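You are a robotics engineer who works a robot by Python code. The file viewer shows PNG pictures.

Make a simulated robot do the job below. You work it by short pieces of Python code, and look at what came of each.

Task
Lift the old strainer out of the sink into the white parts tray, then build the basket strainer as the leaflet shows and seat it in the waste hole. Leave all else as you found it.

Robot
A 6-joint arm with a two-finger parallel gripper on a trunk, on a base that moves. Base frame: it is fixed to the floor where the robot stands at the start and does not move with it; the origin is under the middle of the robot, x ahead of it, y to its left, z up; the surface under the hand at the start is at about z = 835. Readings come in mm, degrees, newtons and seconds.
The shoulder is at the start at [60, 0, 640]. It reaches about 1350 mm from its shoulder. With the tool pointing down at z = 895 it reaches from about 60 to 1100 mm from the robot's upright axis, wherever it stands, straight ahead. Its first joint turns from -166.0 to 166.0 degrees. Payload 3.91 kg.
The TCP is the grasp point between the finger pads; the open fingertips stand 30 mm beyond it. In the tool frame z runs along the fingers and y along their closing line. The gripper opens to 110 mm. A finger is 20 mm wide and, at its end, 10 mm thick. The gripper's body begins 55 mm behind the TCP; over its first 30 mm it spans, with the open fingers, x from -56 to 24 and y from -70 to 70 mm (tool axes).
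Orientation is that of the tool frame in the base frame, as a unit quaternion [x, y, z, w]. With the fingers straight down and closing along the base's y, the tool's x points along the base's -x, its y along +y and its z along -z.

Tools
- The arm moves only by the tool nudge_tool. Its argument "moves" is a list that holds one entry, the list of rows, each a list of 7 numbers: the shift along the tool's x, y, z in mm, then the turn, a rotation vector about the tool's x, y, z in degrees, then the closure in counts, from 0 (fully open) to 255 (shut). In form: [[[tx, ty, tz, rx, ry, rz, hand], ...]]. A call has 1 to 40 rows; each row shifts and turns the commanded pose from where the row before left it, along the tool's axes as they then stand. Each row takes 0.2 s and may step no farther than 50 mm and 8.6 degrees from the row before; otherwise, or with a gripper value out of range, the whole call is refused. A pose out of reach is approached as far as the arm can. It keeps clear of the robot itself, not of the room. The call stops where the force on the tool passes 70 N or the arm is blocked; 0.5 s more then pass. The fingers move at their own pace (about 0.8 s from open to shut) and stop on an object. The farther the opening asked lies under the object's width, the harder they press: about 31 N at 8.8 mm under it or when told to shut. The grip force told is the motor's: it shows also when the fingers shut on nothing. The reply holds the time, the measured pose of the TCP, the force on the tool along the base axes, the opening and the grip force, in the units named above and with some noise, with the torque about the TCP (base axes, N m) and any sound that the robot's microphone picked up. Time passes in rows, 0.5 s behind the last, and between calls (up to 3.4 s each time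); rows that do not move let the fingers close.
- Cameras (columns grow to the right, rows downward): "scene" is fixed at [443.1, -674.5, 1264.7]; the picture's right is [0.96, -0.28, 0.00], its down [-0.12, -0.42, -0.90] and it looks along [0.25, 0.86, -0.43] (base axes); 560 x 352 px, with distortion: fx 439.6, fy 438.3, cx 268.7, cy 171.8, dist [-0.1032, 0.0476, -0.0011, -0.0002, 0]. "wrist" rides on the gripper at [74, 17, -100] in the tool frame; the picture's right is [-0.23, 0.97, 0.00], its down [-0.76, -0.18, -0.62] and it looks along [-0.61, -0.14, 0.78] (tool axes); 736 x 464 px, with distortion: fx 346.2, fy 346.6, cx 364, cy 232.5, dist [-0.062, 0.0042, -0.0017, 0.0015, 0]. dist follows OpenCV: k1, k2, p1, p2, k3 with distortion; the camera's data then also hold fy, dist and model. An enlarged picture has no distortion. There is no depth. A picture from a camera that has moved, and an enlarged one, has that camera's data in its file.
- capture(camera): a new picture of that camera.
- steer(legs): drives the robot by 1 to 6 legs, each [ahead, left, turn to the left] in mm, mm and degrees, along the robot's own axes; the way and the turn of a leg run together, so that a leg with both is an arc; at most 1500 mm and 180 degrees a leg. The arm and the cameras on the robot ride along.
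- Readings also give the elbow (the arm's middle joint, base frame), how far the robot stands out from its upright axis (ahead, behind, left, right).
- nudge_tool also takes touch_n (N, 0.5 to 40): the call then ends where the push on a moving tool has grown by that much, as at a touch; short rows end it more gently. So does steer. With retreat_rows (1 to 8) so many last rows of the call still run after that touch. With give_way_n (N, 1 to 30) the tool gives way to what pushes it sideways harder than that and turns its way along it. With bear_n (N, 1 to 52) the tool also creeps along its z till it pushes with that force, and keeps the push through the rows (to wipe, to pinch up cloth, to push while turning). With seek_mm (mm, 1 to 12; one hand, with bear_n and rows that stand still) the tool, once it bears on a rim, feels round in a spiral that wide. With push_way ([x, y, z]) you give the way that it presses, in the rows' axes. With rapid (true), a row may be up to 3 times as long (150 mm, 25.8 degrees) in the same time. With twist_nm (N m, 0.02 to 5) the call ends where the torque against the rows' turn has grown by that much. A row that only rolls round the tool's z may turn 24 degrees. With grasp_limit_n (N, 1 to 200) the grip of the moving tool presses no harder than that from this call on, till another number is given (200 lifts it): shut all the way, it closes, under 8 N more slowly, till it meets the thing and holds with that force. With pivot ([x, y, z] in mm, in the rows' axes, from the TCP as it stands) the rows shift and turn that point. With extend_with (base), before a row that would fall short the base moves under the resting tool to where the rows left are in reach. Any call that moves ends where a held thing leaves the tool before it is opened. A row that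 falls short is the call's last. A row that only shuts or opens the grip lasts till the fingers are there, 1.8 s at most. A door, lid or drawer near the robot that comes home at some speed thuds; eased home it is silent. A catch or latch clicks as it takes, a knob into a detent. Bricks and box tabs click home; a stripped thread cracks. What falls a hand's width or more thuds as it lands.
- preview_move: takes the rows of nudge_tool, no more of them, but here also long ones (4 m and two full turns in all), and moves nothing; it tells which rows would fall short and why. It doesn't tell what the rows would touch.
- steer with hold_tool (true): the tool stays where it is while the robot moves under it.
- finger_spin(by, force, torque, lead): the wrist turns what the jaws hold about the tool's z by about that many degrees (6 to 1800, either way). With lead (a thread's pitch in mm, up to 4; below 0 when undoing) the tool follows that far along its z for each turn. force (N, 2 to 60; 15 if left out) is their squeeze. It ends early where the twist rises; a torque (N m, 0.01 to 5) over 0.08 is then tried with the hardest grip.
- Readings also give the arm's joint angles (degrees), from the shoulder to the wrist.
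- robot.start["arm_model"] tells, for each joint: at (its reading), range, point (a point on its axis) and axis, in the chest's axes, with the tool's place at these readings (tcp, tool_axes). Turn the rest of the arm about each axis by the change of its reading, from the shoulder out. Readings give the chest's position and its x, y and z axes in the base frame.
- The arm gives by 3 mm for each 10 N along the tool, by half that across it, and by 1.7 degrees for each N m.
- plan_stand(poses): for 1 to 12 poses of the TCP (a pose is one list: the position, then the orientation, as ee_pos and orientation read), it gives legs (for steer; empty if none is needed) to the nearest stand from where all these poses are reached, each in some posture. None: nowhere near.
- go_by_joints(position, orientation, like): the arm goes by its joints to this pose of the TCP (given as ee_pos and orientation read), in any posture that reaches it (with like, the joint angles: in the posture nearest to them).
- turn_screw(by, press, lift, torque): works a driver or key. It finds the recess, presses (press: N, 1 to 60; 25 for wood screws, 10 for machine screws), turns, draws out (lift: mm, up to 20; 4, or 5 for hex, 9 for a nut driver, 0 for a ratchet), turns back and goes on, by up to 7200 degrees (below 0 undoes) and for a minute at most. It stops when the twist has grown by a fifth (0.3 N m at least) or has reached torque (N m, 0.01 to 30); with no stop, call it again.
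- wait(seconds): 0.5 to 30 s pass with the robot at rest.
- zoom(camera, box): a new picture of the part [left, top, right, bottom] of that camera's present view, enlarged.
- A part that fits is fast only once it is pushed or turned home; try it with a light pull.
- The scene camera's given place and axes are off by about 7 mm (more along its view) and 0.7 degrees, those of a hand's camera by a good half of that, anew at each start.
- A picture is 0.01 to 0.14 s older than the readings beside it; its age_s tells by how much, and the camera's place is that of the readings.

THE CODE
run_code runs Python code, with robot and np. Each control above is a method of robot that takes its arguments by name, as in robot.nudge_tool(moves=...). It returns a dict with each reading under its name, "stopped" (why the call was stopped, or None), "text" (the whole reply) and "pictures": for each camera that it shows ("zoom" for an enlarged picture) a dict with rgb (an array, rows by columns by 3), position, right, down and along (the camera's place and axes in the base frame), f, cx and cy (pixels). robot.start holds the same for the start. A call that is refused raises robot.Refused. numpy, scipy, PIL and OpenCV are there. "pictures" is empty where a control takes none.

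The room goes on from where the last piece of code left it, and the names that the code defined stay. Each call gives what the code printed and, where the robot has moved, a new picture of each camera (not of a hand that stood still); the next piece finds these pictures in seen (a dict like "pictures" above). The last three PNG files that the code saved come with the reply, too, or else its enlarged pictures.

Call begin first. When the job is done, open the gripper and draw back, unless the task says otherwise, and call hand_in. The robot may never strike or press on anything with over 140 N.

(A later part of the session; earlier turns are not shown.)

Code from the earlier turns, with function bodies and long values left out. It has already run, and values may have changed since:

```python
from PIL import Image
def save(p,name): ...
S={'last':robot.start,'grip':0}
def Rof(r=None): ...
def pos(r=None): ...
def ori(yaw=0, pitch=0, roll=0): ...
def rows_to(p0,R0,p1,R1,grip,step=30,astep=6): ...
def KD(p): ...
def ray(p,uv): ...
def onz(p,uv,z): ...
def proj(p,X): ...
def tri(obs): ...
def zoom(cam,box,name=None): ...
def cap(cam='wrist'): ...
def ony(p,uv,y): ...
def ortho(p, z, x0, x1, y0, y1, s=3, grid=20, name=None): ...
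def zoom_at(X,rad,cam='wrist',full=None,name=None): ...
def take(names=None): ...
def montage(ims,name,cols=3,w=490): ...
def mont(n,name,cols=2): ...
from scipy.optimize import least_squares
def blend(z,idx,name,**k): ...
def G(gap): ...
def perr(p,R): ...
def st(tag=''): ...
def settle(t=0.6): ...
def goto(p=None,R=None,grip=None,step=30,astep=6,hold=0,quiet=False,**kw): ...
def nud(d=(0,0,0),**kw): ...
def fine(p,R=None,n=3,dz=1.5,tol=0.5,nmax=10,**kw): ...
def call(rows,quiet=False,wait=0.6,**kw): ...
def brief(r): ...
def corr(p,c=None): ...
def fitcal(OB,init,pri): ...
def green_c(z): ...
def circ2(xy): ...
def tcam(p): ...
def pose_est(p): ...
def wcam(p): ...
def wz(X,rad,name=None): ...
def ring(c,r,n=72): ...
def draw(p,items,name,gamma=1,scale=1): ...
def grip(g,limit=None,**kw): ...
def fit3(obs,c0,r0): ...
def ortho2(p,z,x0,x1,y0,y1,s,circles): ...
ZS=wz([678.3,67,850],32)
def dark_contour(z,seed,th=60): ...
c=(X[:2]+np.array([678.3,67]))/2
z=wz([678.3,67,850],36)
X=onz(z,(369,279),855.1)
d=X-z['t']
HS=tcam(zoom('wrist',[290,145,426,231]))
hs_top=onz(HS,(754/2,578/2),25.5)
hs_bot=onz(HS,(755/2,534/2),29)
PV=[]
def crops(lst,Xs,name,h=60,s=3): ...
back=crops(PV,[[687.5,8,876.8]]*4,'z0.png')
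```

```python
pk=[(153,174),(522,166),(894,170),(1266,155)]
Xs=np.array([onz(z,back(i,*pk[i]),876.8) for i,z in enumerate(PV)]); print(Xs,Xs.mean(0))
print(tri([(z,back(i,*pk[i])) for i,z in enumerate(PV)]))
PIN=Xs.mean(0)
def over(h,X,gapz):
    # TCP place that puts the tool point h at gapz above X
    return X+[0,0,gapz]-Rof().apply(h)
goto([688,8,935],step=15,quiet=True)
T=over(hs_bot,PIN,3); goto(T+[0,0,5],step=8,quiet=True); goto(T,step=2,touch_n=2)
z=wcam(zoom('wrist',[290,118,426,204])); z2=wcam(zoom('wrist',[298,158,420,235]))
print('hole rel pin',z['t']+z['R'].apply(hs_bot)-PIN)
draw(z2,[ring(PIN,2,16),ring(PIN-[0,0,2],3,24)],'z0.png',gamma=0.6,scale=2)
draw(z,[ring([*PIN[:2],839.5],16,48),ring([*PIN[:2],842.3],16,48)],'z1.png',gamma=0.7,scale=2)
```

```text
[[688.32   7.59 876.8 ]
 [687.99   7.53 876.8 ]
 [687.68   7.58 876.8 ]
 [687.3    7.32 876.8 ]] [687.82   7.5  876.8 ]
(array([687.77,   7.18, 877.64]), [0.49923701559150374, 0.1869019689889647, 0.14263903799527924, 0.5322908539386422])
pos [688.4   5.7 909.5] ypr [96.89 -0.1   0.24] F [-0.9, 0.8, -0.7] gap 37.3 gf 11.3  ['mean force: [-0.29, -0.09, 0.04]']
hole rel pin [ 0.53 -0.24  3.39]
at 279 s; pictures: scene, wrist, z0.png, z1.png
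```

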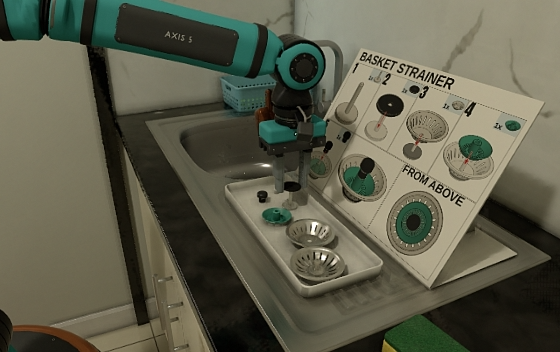

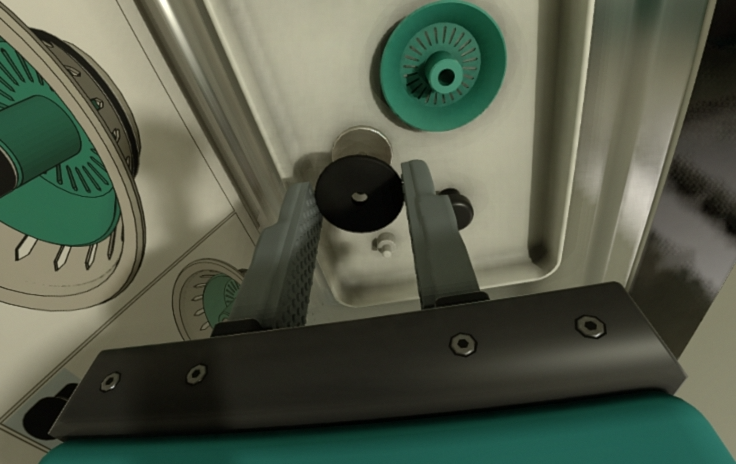

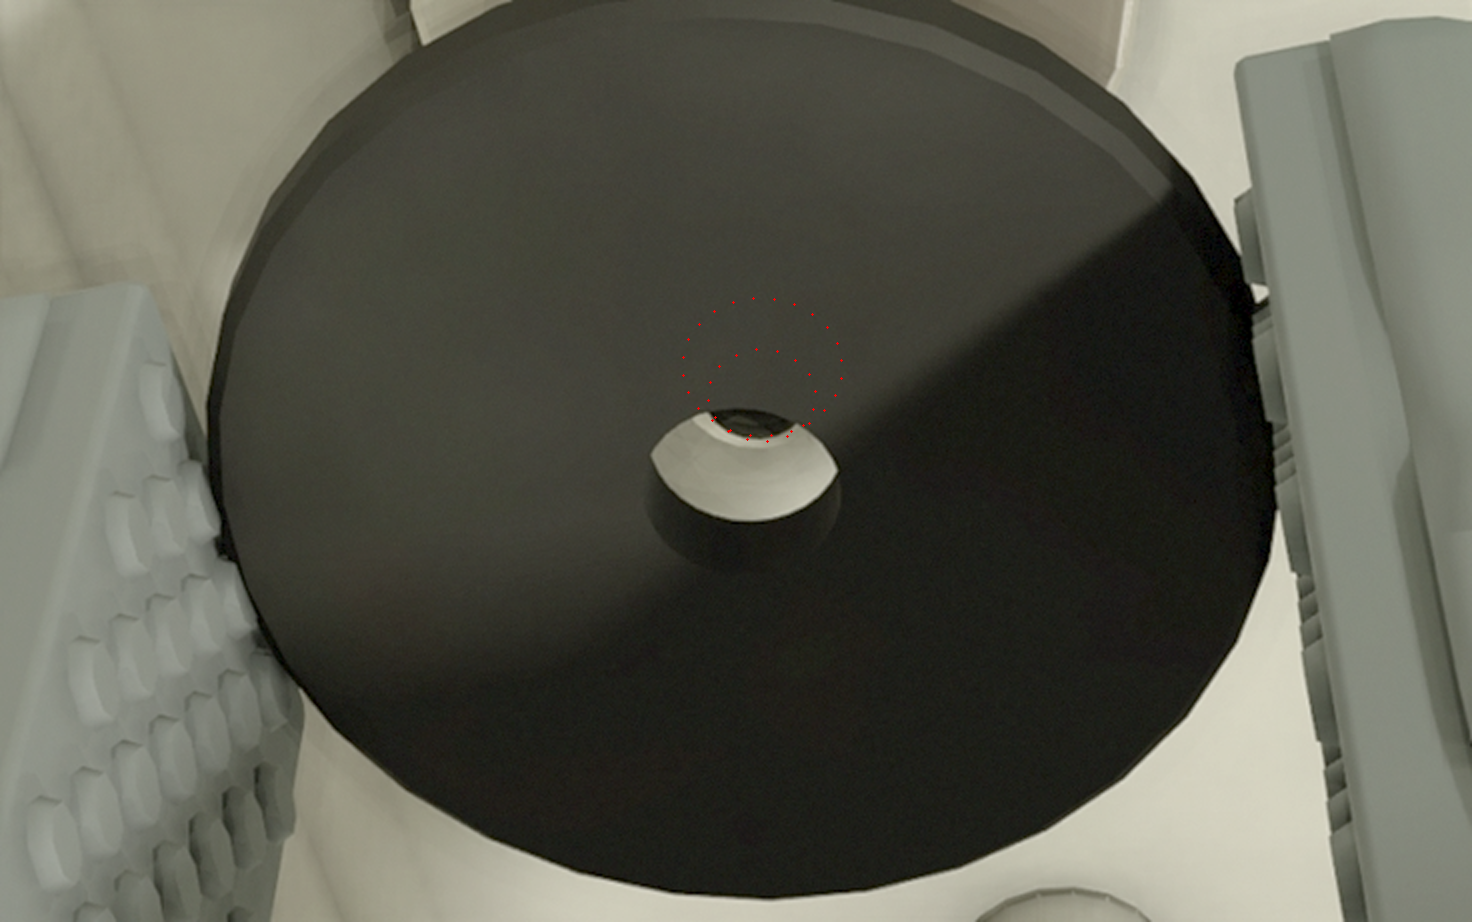

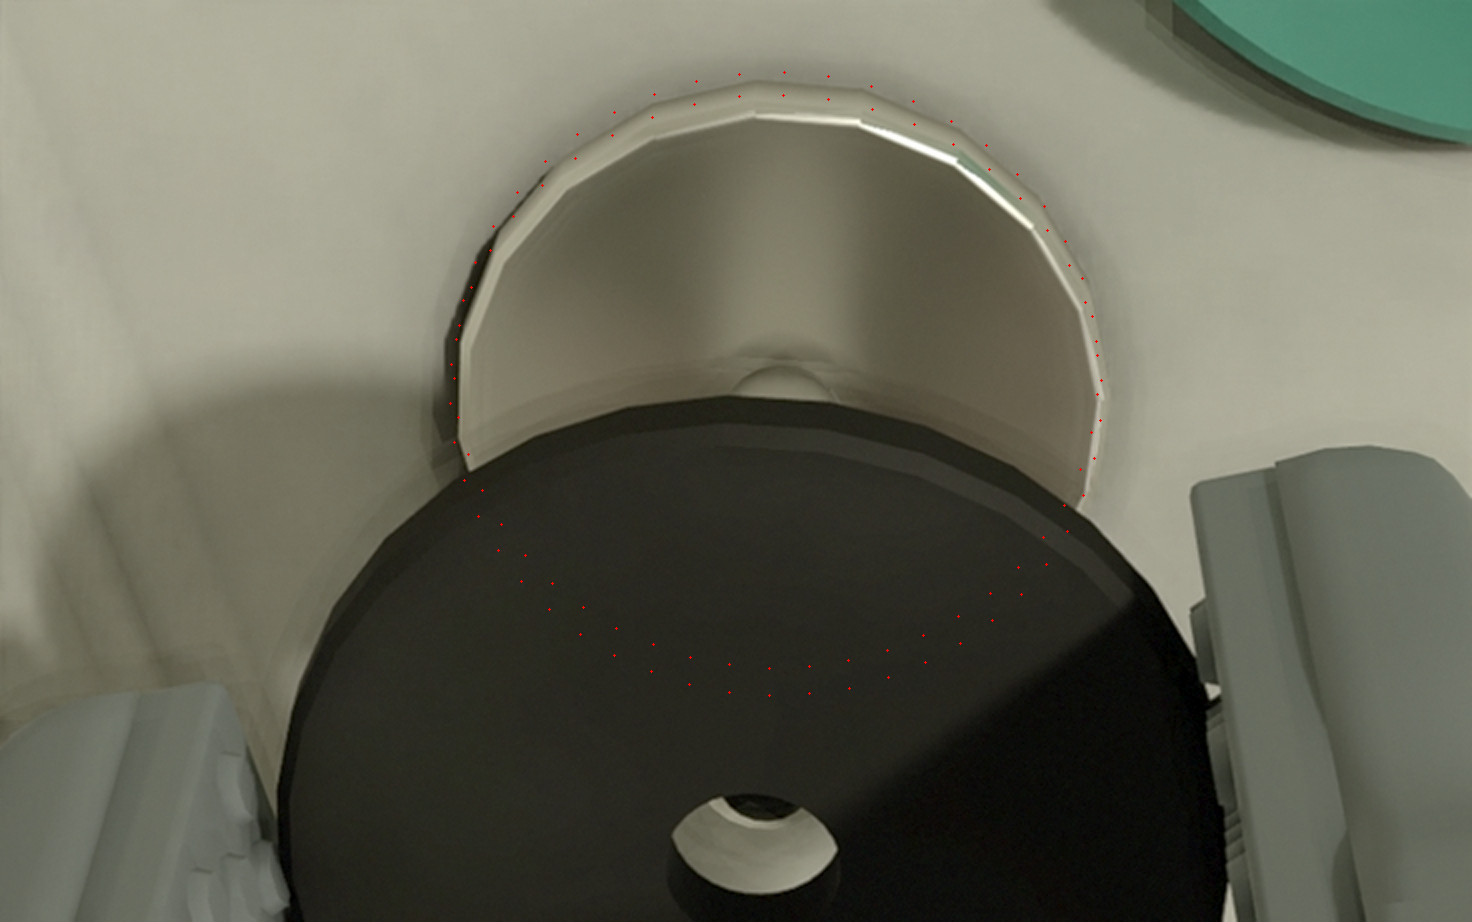

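```python
nud((-0.3,0.3,-11),step=1,touch_n=2)
z2=wcam(zoom('wrist',[290,130,440,225])); draw(z2,[],'z0.png',gamma=0.6)
zs=zoom_at([688,8,865],35,cam='scene',name='z1.png')
```

```text
pos [688.8   7.1 903.4] ypr [96.89 -0.1   0.24] F [-0.4, -0.2, 0.6] gap 37.3 gf 11.0 STOP stopped in row 10: the force on the tool changed by as much as was asked; the commanded po ['mean force: [0.36, -0.28, 0.77]']
at 282 s; pictures: scene, wrist, z0.png, z1.png
```

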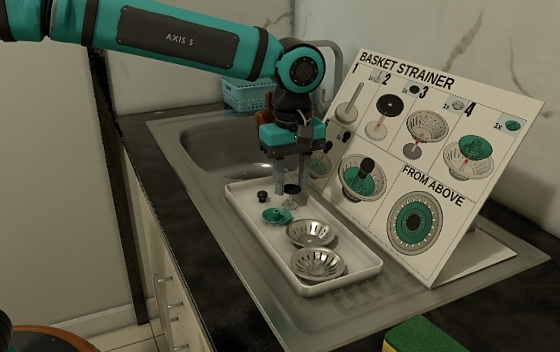

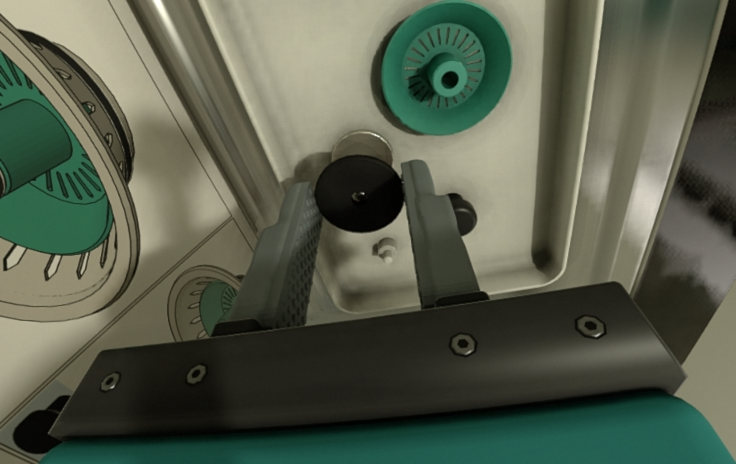

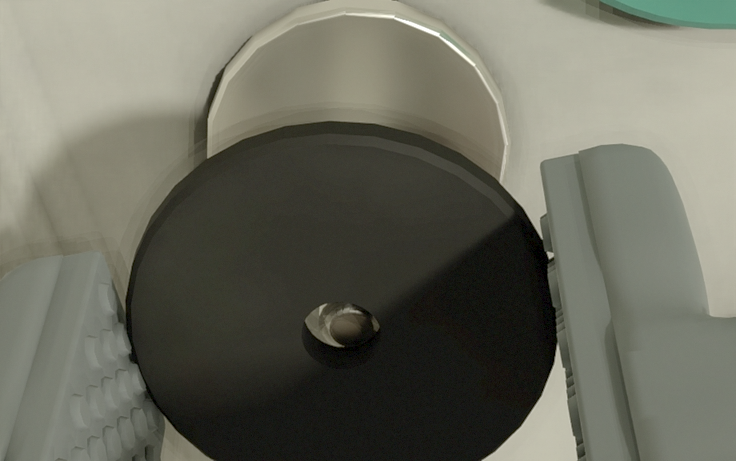

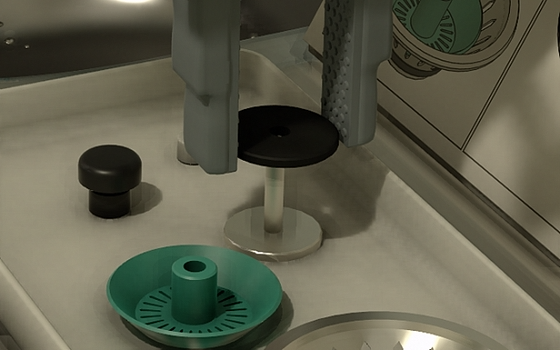

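```python
print(S['cp'])
nud((-1.0,-0.2,0.5),touch_n=4)
nud((0,0,-8),step=1,touch_n=3)
z2=wcam(zoom('wrist',[290,130,440,225])); draw(z2,[],'z0.png',gamma=0.6)
zs=zoom_at([688,8,865],35,cam='scene',name='z1.png')
```

```text
[687.64   6.22 903.41]
pos [688.5   6.6 903.4] ypr [96.89 -0.1   0.24] F [0.8, 0.5, 0.1] gap 37.3 gf 11.5  ['mean force: [0.71, 0.67, 1.09]']
pos [688.5   7.1 903.3] ypr [96.89 -0.1   0.24] F [1.2, -0.9, 0.6] gap 37.3 gf 11.2 STOP stopped in row 4: the force on the tool changed by as much as was asked; the commanded pos ['mean force: [0.28, -0.64, 1.21]']
at 285 s; pictures: scene, wrist, z0.png, z1.png
```

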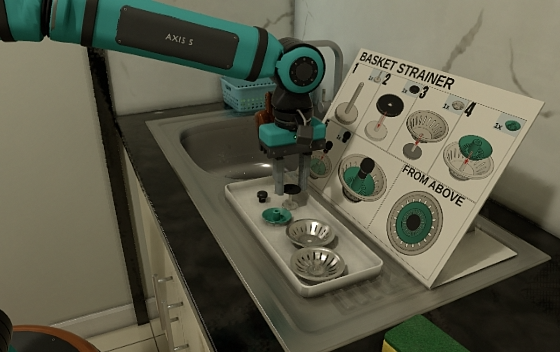

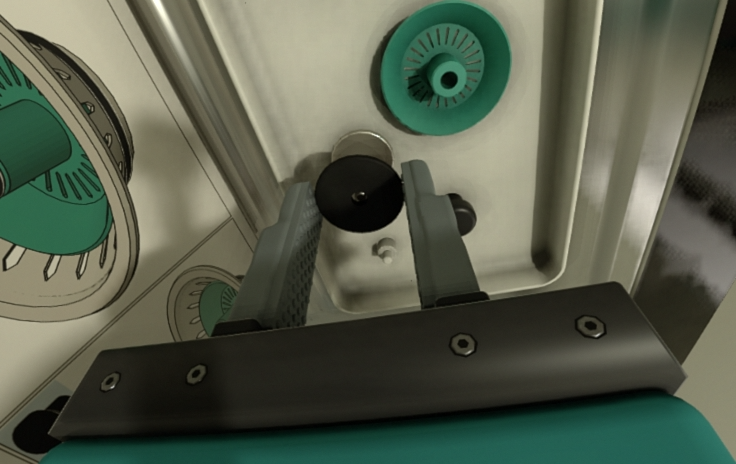

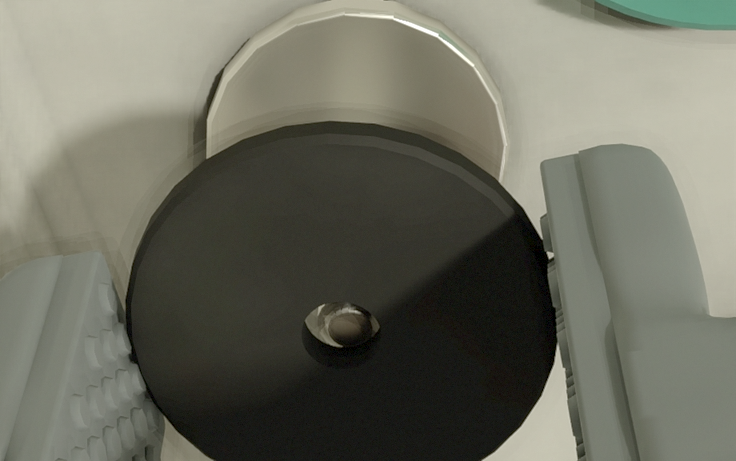

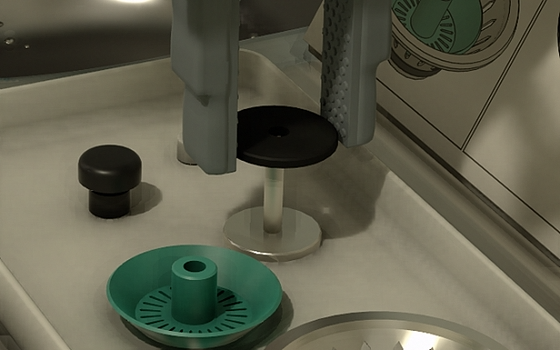

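```python
print(S['cp'])
nud((-0.6,0,1.5))
z2=wcam(zoom('wrist',[298,158,420,235])); draw(z2,[],'z0.png',gamma=0.6,scale=2); print(z2['t'],S['cp'])
```

```text
[687.12   6.17 903.3 ]
pos [686.2   5.2 903.5] ypr [96.89 -0.1   0.24] F [0.2, 0.2, 0.1] gap 37.3 gf 11.6  ['mean force: [-0.21, 0.11, 0.16]']
[686.53   5.83 903.83] [686.42   5.88 904.4 ]
at 286 s; pictures: scene, wrist, z0.png
```

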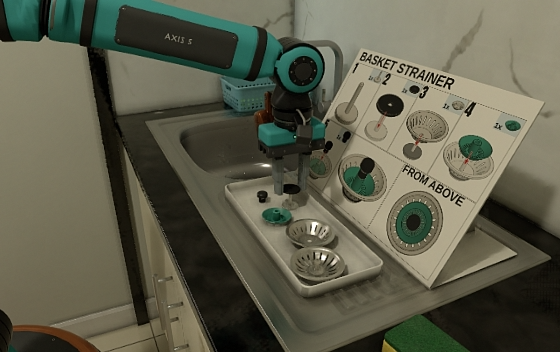

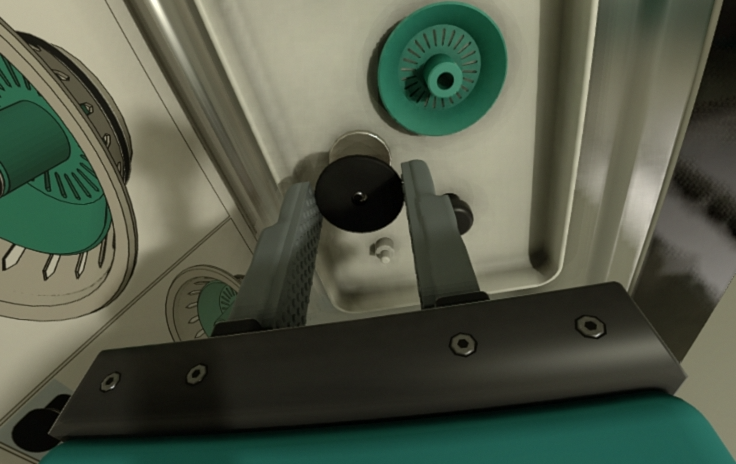

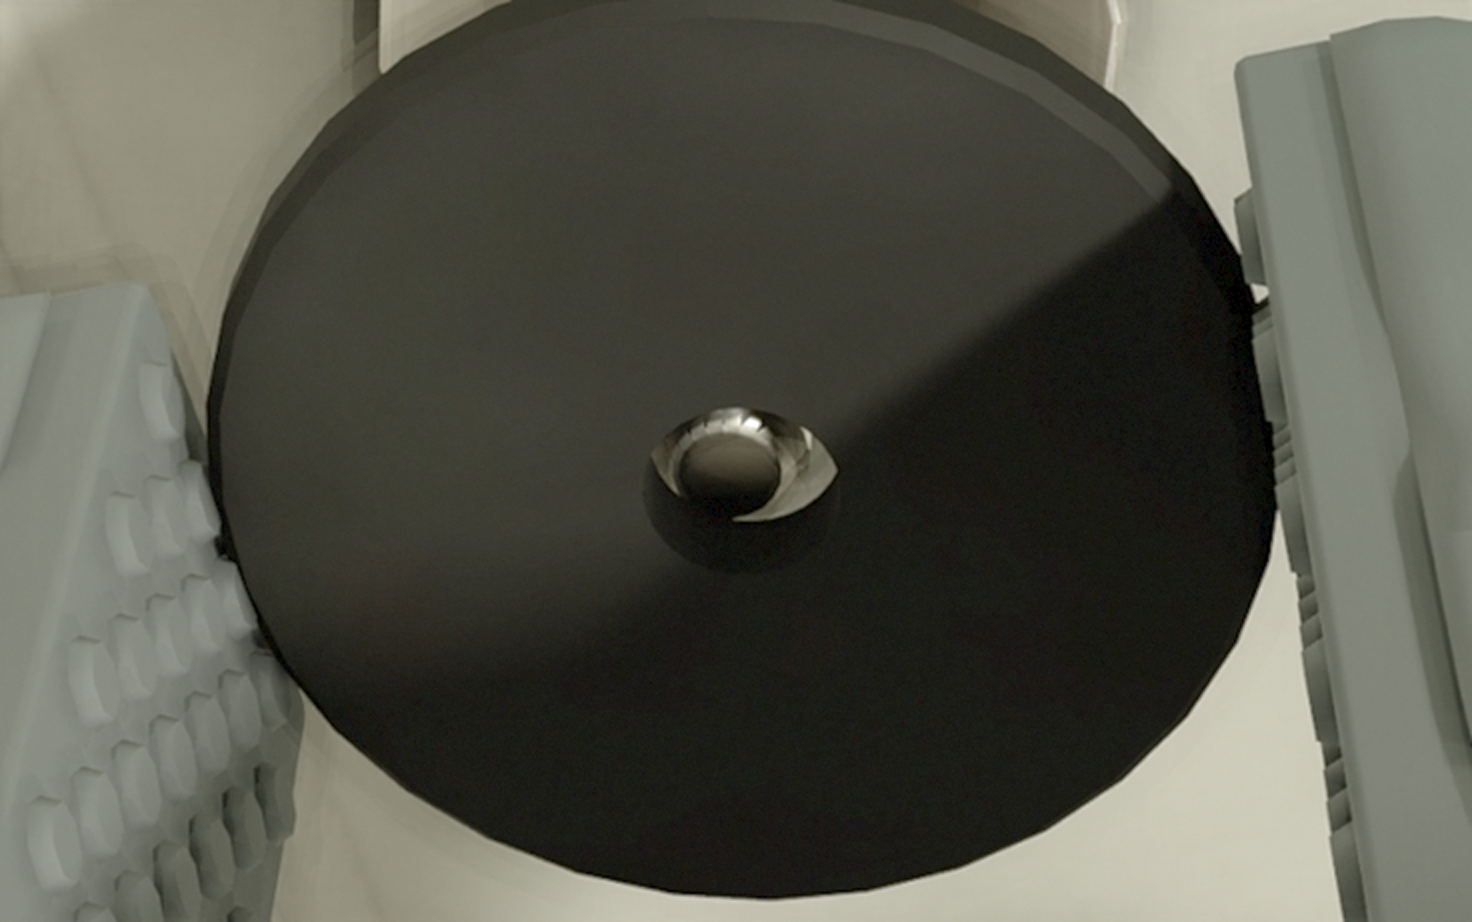

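```python
nud((0.7,0.3,-8),step=1,touch_n=5)
z2=wcam(zoom('wrist',[298,158,420,235])); draw(z2,[],'z0.png',gamma=0.6); print(z2['t'],S['cp'])
zs=zoom_at([688,8,865],35,cam='scene',name='z1.png')
```

```text
pos [685.9   5.5 902.8] ypr [96.89 -0.1   0.24] F [-0.3, -0.4, 0.5] gap 37.3 gf 11.1 STOP stopped in row 6: the force on the tool changed by as much as was asked; the commanded pos ['mean force: [0.7, 0.13, 0.54]']
[686.31   6.15 903.19] [686.55   5.93 902.87]
at 288 s; pictures: scene, wrist, z0.png, z1.png
```

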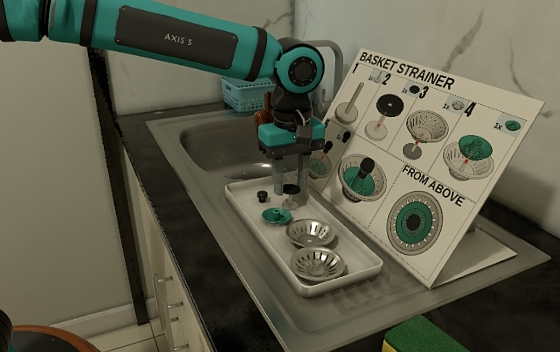

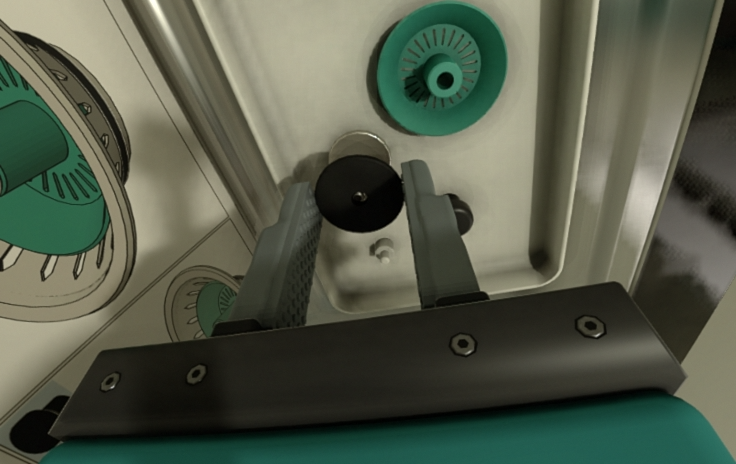

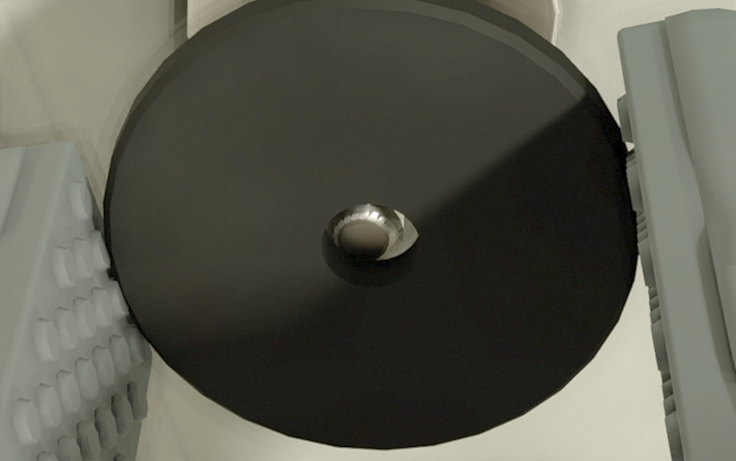

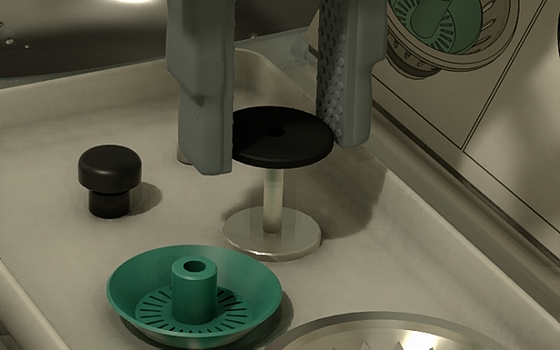

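```python
q=tcam(z2); pt=onz(q,(364.5,240),26.3); ht=onz(q,(371,246),25.5); print(pt,ht,pt-ht)
GB=[330,0,560,145]
def green_mark(zrim=849.):
    z=zoom('wrist',GB); q=tcam(z); e=green_c(z); H,W_=z['rgb'].shape[:2]
    e=e[(e[:,0]>2)&(e[:,1]>2)&(e[:,0]<W_-3)&(e[:,1]<H-3)]
    def res(x): return np.linalg.norm(onz(q,e,x[2])[:,:2]-x[:2],axis=1)-26.0
    s=least_squares(res,[40,40,55],loss='soft_l1',f_scale=0.1)
    return s.x,s.fun.std()
m0,sd=green_mark(); print(m0,sd)
for i in range(3): print(green_mark())
nud((0,0,1.0),quiet=True); print(green_mark()[0]-m0)
```

```text
[-1.15 -0.96 26.3 ] [-1.25 -0.49 25.5 ] [ 0.1  -0.47  0.8 ]
[35.35 41.72 47.3 ] 0.06760001102621722
(array([35.35, 41.71, 47.29]), np.float64(0.06849746763518046))
(array([35.34, 41.71, 47.31]), np.float64(0.06914988993862672))
(array([35.35, 41.71, 47.28]), np.float64(0.06899025912232501))
[ 0.03 -0.03 -0.04]
at 289 s; pictures: scene, wrist, 453_zoom.png, 454_zoom.png, 457_zoom.png
```

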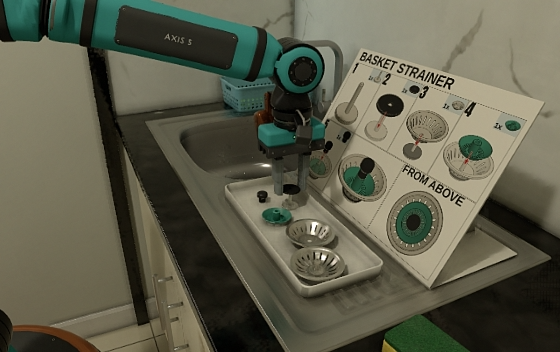

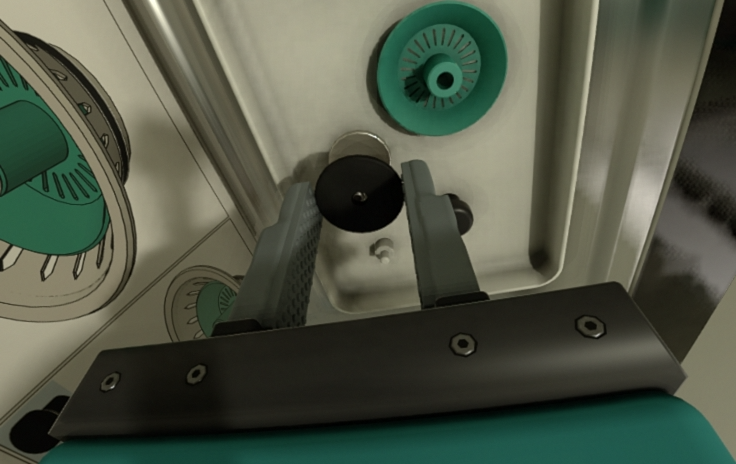

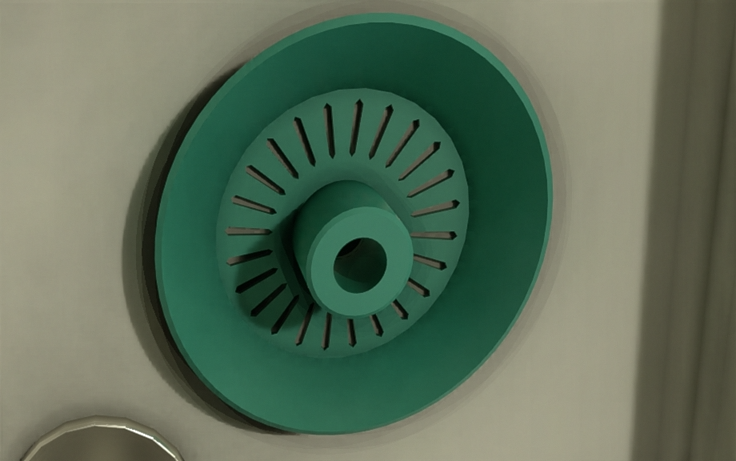

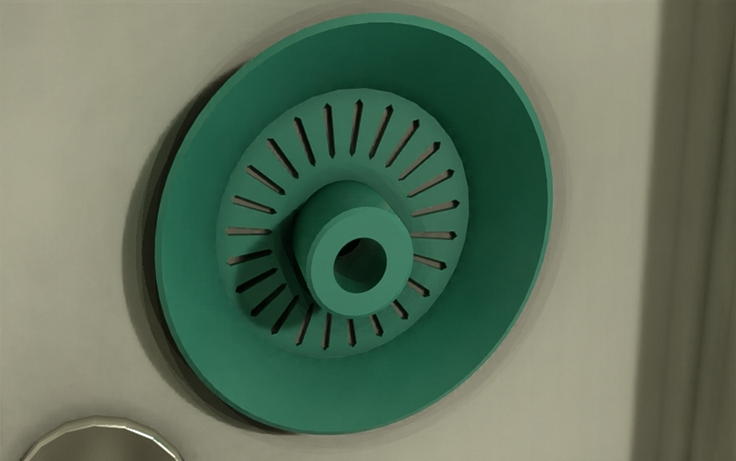

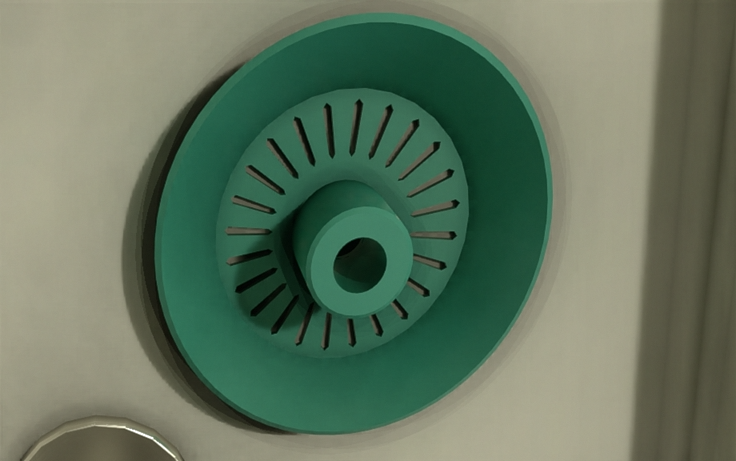

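```python
def tn(x=0,y=0,z=0,**kw): 
    kw.setdefault('quiet',True); return call([[x,y,z,0,0,0,S['grip']]],**kw)
for i in range(8):
    tn(0,-0.3,0); d=green_mark()[0]-m0; print(i,d,S['last']['ft_force'])
    if d[1]>0.3: break
z2=wcam(zoom('wrist',[298,158,420,235])); draw(z2,[],'z0.png',gamma=0.6)
```

```text
0 [ 0.06 -0.04 -0.06] [-0.3, 0.0, 0.9]
1 [-0.02  0.71  0.18] [-0.9, -0.1, 1.6]
at 291 s; pictures: scene, wrist, z0.png
```

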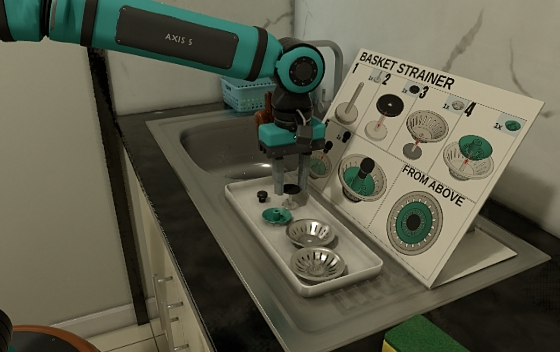

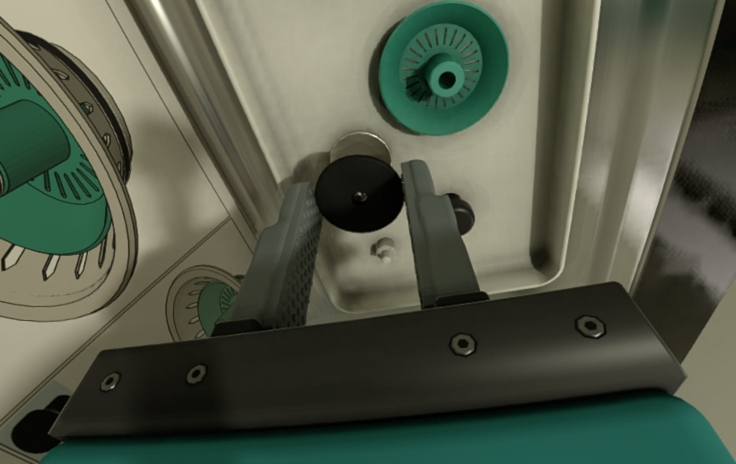

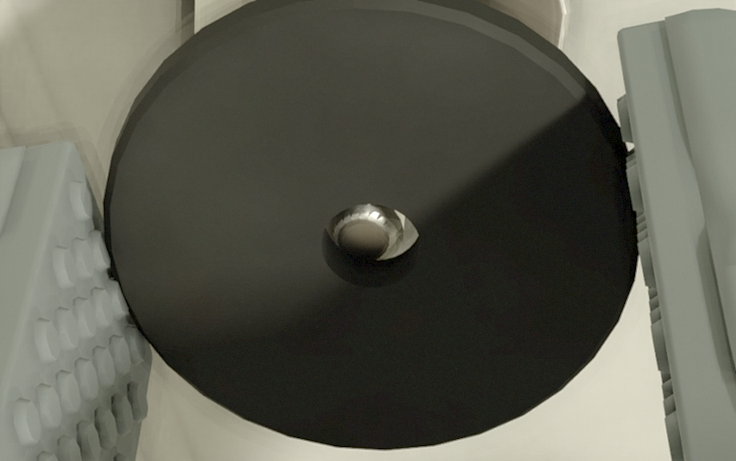

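```python
for i in range(8):
    tn(0,0,-0.5); d=green_mark()[0]-m0; print(i,d,S['last']['ft_force'])
    if d[2]>0.6: break
z2=wcam(zoom('wrist',[298,158,420,235])); draw(z2,[],'z0.png',gamma=0.6,scale=2)
```

```text
0 [-0.38  1.16  0.38] [-0.5, 0.2, -0.1]
1 [-0.06  1.13  1.09] [0.5, -0.5, 0.2]
at 294 s; pictures: scene, wrist, z0.png
```

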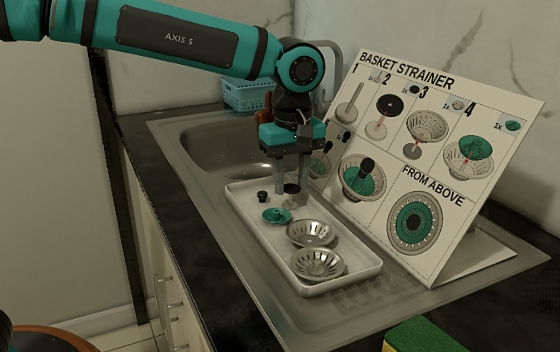

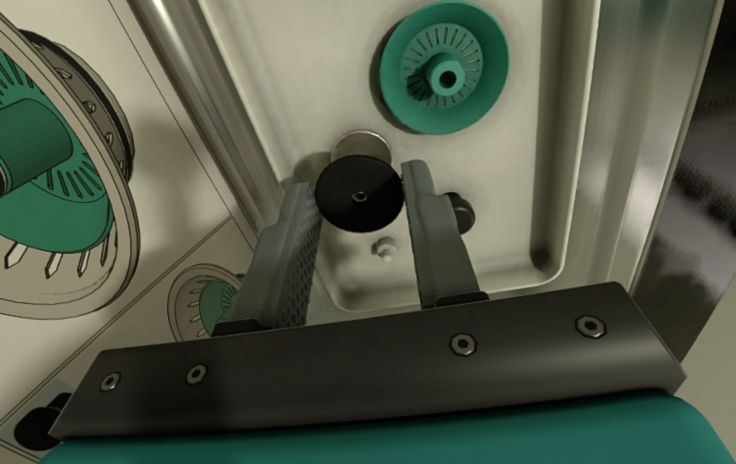

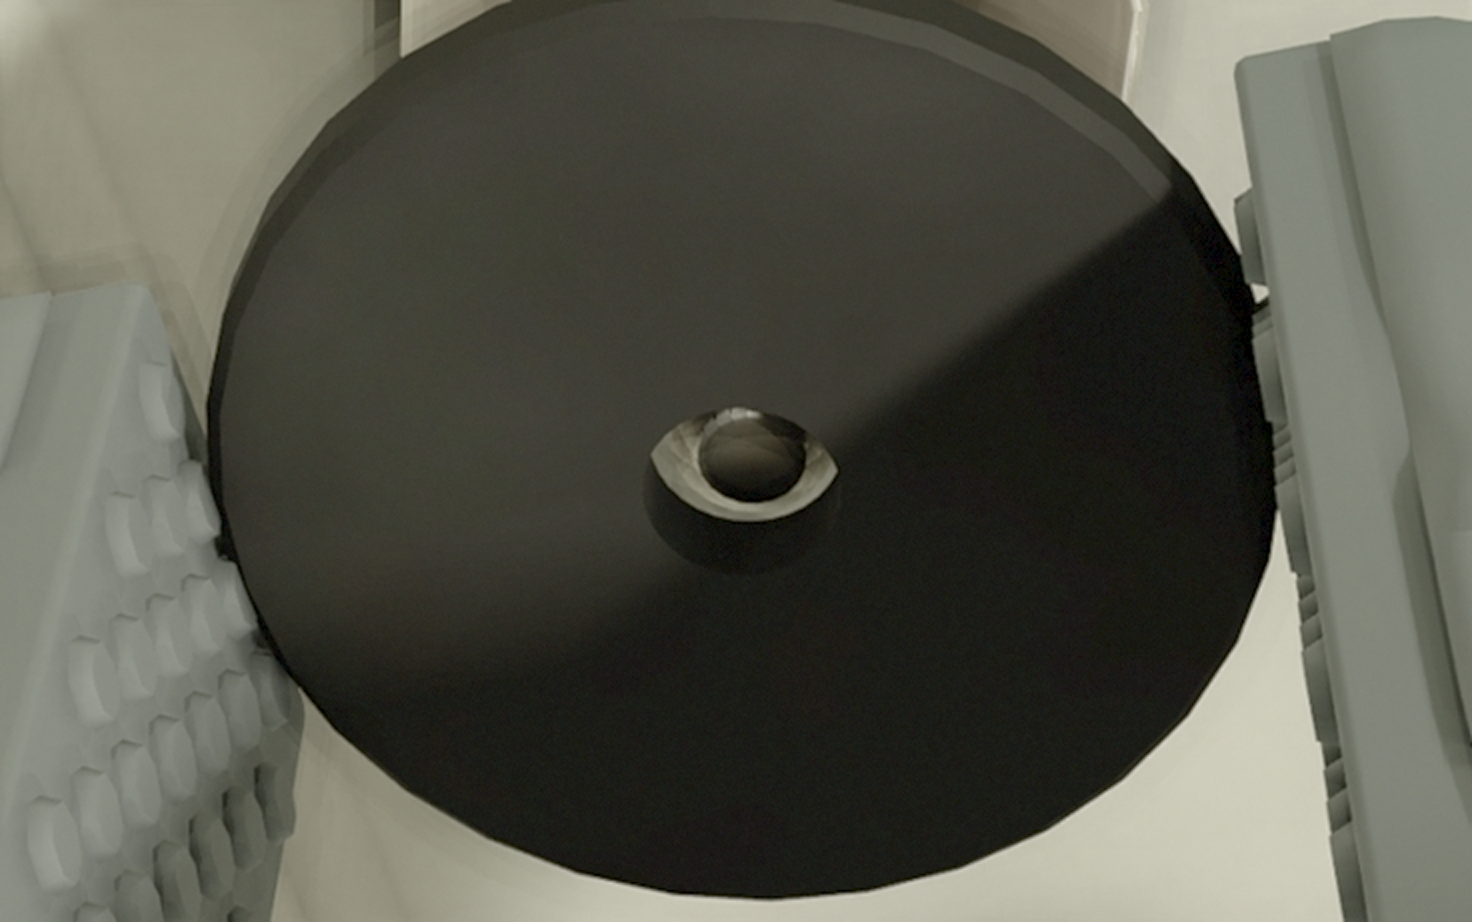

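```python
call([[0,0.3,0.5,0,0,0,255]]+[[0,0,1,0,0,0,255]]*8,touch_n=4)
print(green_mark()[0]-m0)
z2=wcam(zoom('wrist',[298,158,420,235])); draw(z2,[],'z0.png',gamma=0.6)
```

```text
pos [687.8   6.4 904.4] ypr [96.89 -0.1   0.24] F [-0.1, -0.6, 1.5] gap 37.3 gf 11.0 STOP stopped in row 6: the force on the tool changed by as much as was asked; the commanded pos ['mean force: [0.35, -0.82, 1.5]']
[-0.3   0.61 -0.05]
at 296 s; pictures: scene, wrist, z0.png
```

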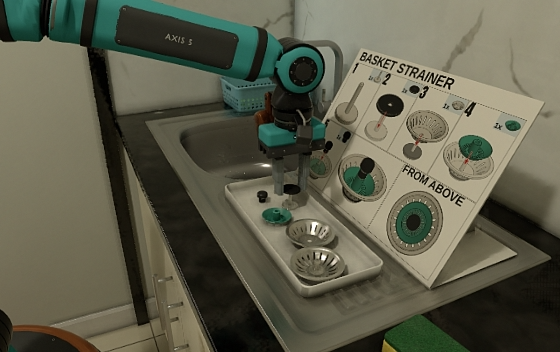

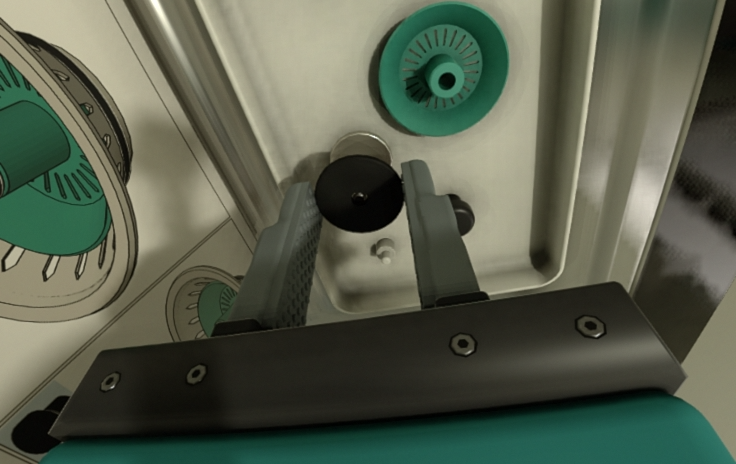

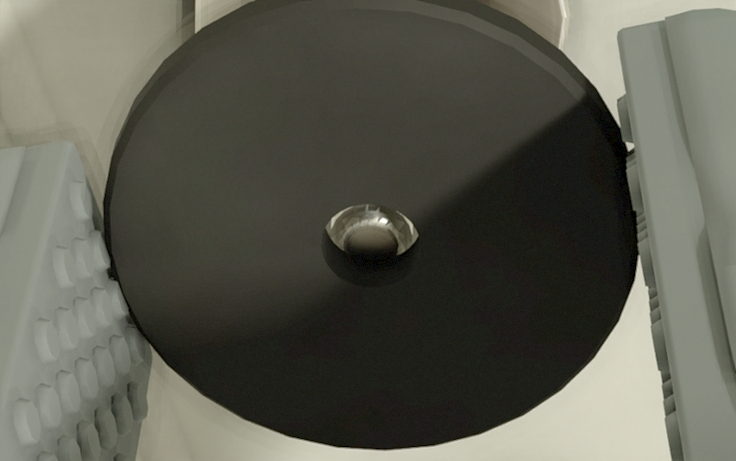

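```python
tgt=np.array([0.2,0.6])
for k in range(8):
    for i in range(6):
        tn(0,0,-0.7); d=green_mark()[0]-m0
        if d[2]>0.6: break
    e=d[:2]-tgt
    print('up',d)
    r=call([[float(e[0]*0.7),float(e[1]*0.7),0,0,0,0,255]]*1+[[0,0,0.8,0,0,0,255]]*8,touch_n=3,quiet=True)
    d=green_mark()[0]-m0; print('  down',d,r['ft_force'],bool(r['stopped']))
    if d[2]<-1.5 or np.linalg.norm(d[:2]-tgt)<0.2: break
z2=wcam(zoom('wrist',[298,158,420,235])); draw(z2,[],'z0.png',gamma=0.6)
```

```text
up [-0.01  0.6   0.78]
  down [-0.11  0.28  0.09] [0.8, -0.3, -0.2] True
up [0.25 0.24 0.76]
  down [-0.13  0.46  0.1 ] [0.4, 0.6, 0.7] True
up [0.09 0.38 0.84]
  down [ 0.23  0.45 -0.04] [1.1, -0.6, 1.4] True
at 307 s; pictures: scene, wrist, z0.png
```

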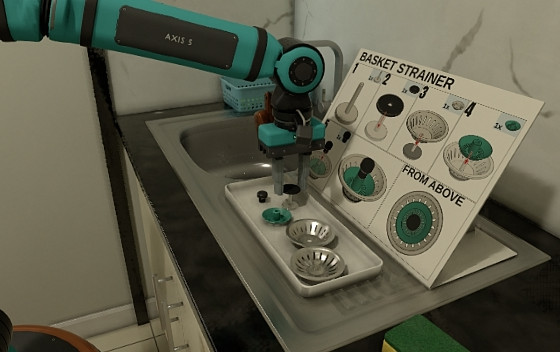

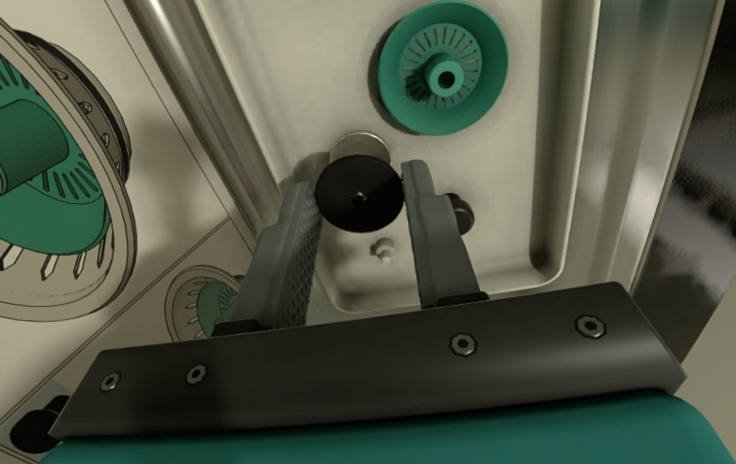

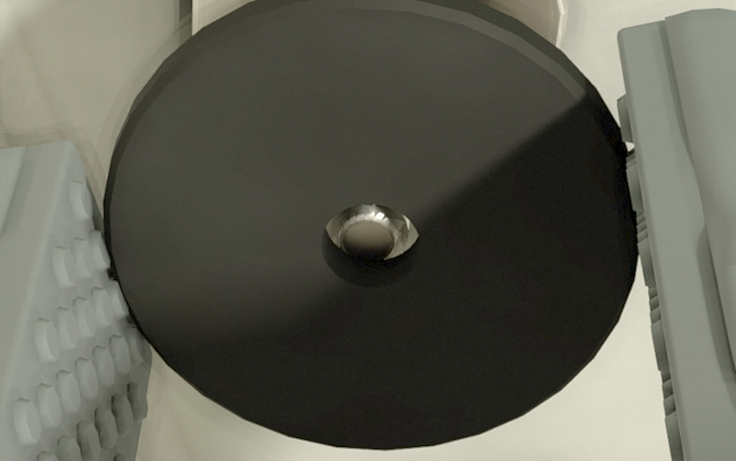

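```python
r=call([[0,0,0.6,0,0,0,255]]*12,touch_n=9)
print(S['raw']['ft_force'],green_mark()[0]-m0)
z2=wcam(zoom('wrist',[298,158,420,235])); draw(z2,[],'z0.png',gamma=0.6)
zs=zoom_at([688,8,865],35,cam='scene',name='z1.png')
```

```text
pos [687.1   5.8 898.8] ypr [96.81 -0.26  0.23] F [1.0, 1.7, 7.7] gap 37.3 gf 11.2  ['mean force: [0.54, 2.44, 7.05]']
[0.9, 2.1, 6.2] [ 0.44  1.35 -4.88]
at 310 s; pictures: scene, wrist, z0.png, z1.png
```

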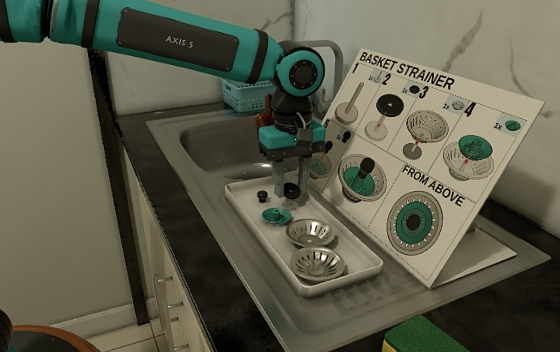

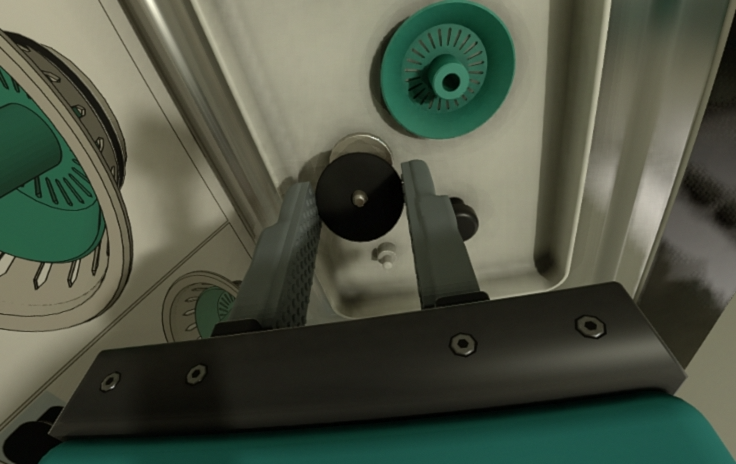

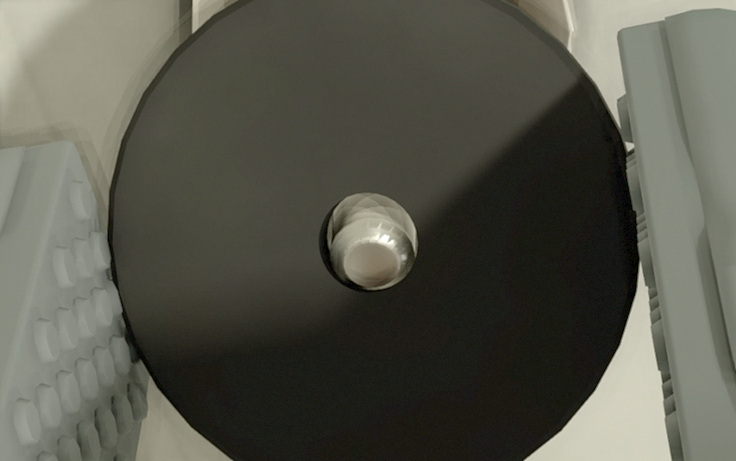

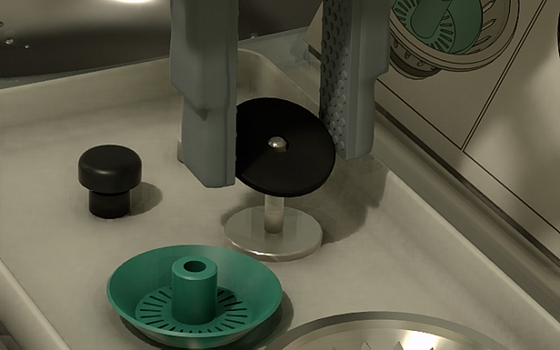

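```python
nud((0,0,5),step=0.7)
zs=zoom_at([688,8,865],35,cam='scene',name='z0.png')
nud((0,0,22),step=2)
zs=zoom_at([688,8,875],40,cam='scene',name='z1.png')
z2=tcam(zoom('wrist',[280,140,450,247])); draw(z2,[],'z2.png',gamma=0.6)
```

```text
pos [687.8   5.3 900.8] ypr [96.89 -0.11  0.4 ] F [0.3, -0.5, 0.6] gap 37.3 gf 10.9  ['mean force: [-0.1, 0.27, 0.12]']
pos [687.9   6.  923.1] ypr [96.89 -0.11  0.4 ] F [0.5, 0.0, 0.7] gap 37.3 gf 10.8  ['mean force: [-0.13, 0.14, -0.2]']
at 316 s; pictures: scene, wrist, z0.png, z1.png, z2.png
```

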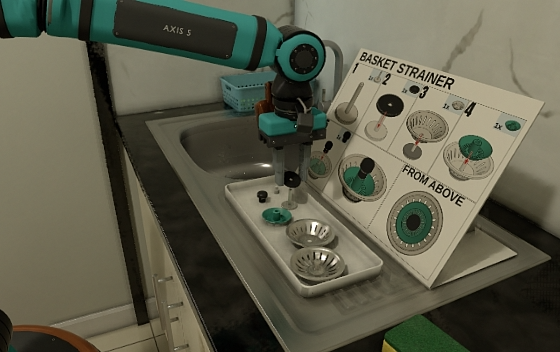

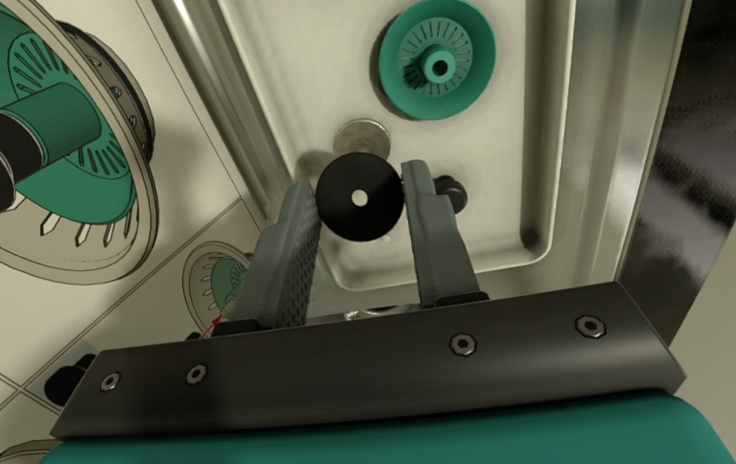

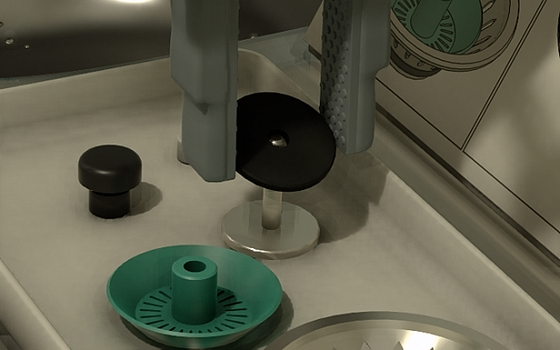

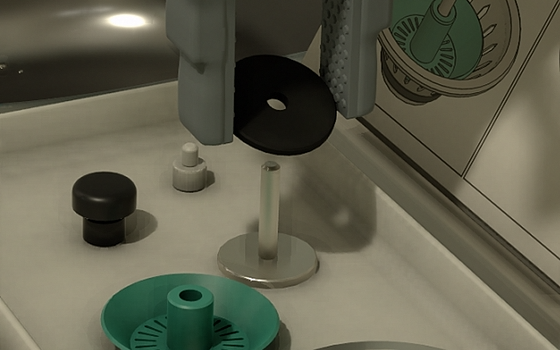

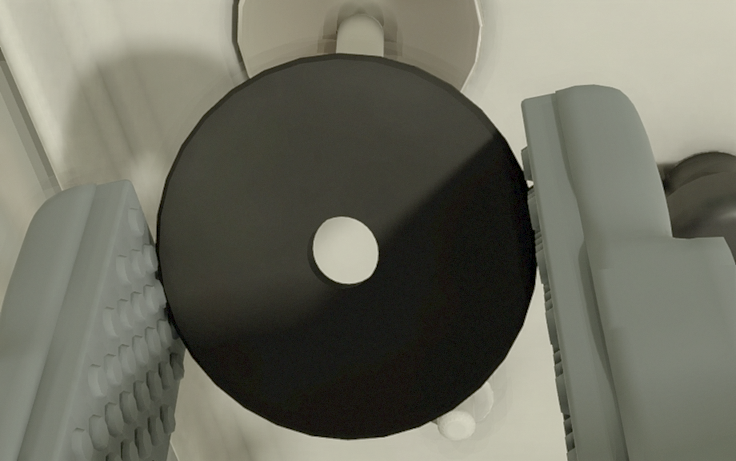

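```python
goto([624,69,923],step=15,quiet=True)
goto([624,69,884],step=6,touch_n=3,quiet=True)
z2=wcam(zoom('wrist',[240,110,480,261])); draw(z2,[],'z0.png',gamma=0.6)
goto([624,69,866],step=1,touch_n=5)
z2=wcam(zoom('wrist',[240,110,480,261])); draw(z2,[],'z1.png',gamma=0.6)
zs=zoom_at([624,69,855],40,cam='scene',name='z2.png')
```

```text
pos [623.9  69.7 871.8] ypr [96.89 -0.1   0.24] F [0.5, 1.1, 0.2] gap 37.3 gf 11.5 STOP stopped in row 17: the force on the tool changed by as much as was asked; the commanded po ['mean force: [0.61, 0.58, 0.79]']
at 325 s; pictures: scene, wrist, z0.png, z1.png, z2.png
```

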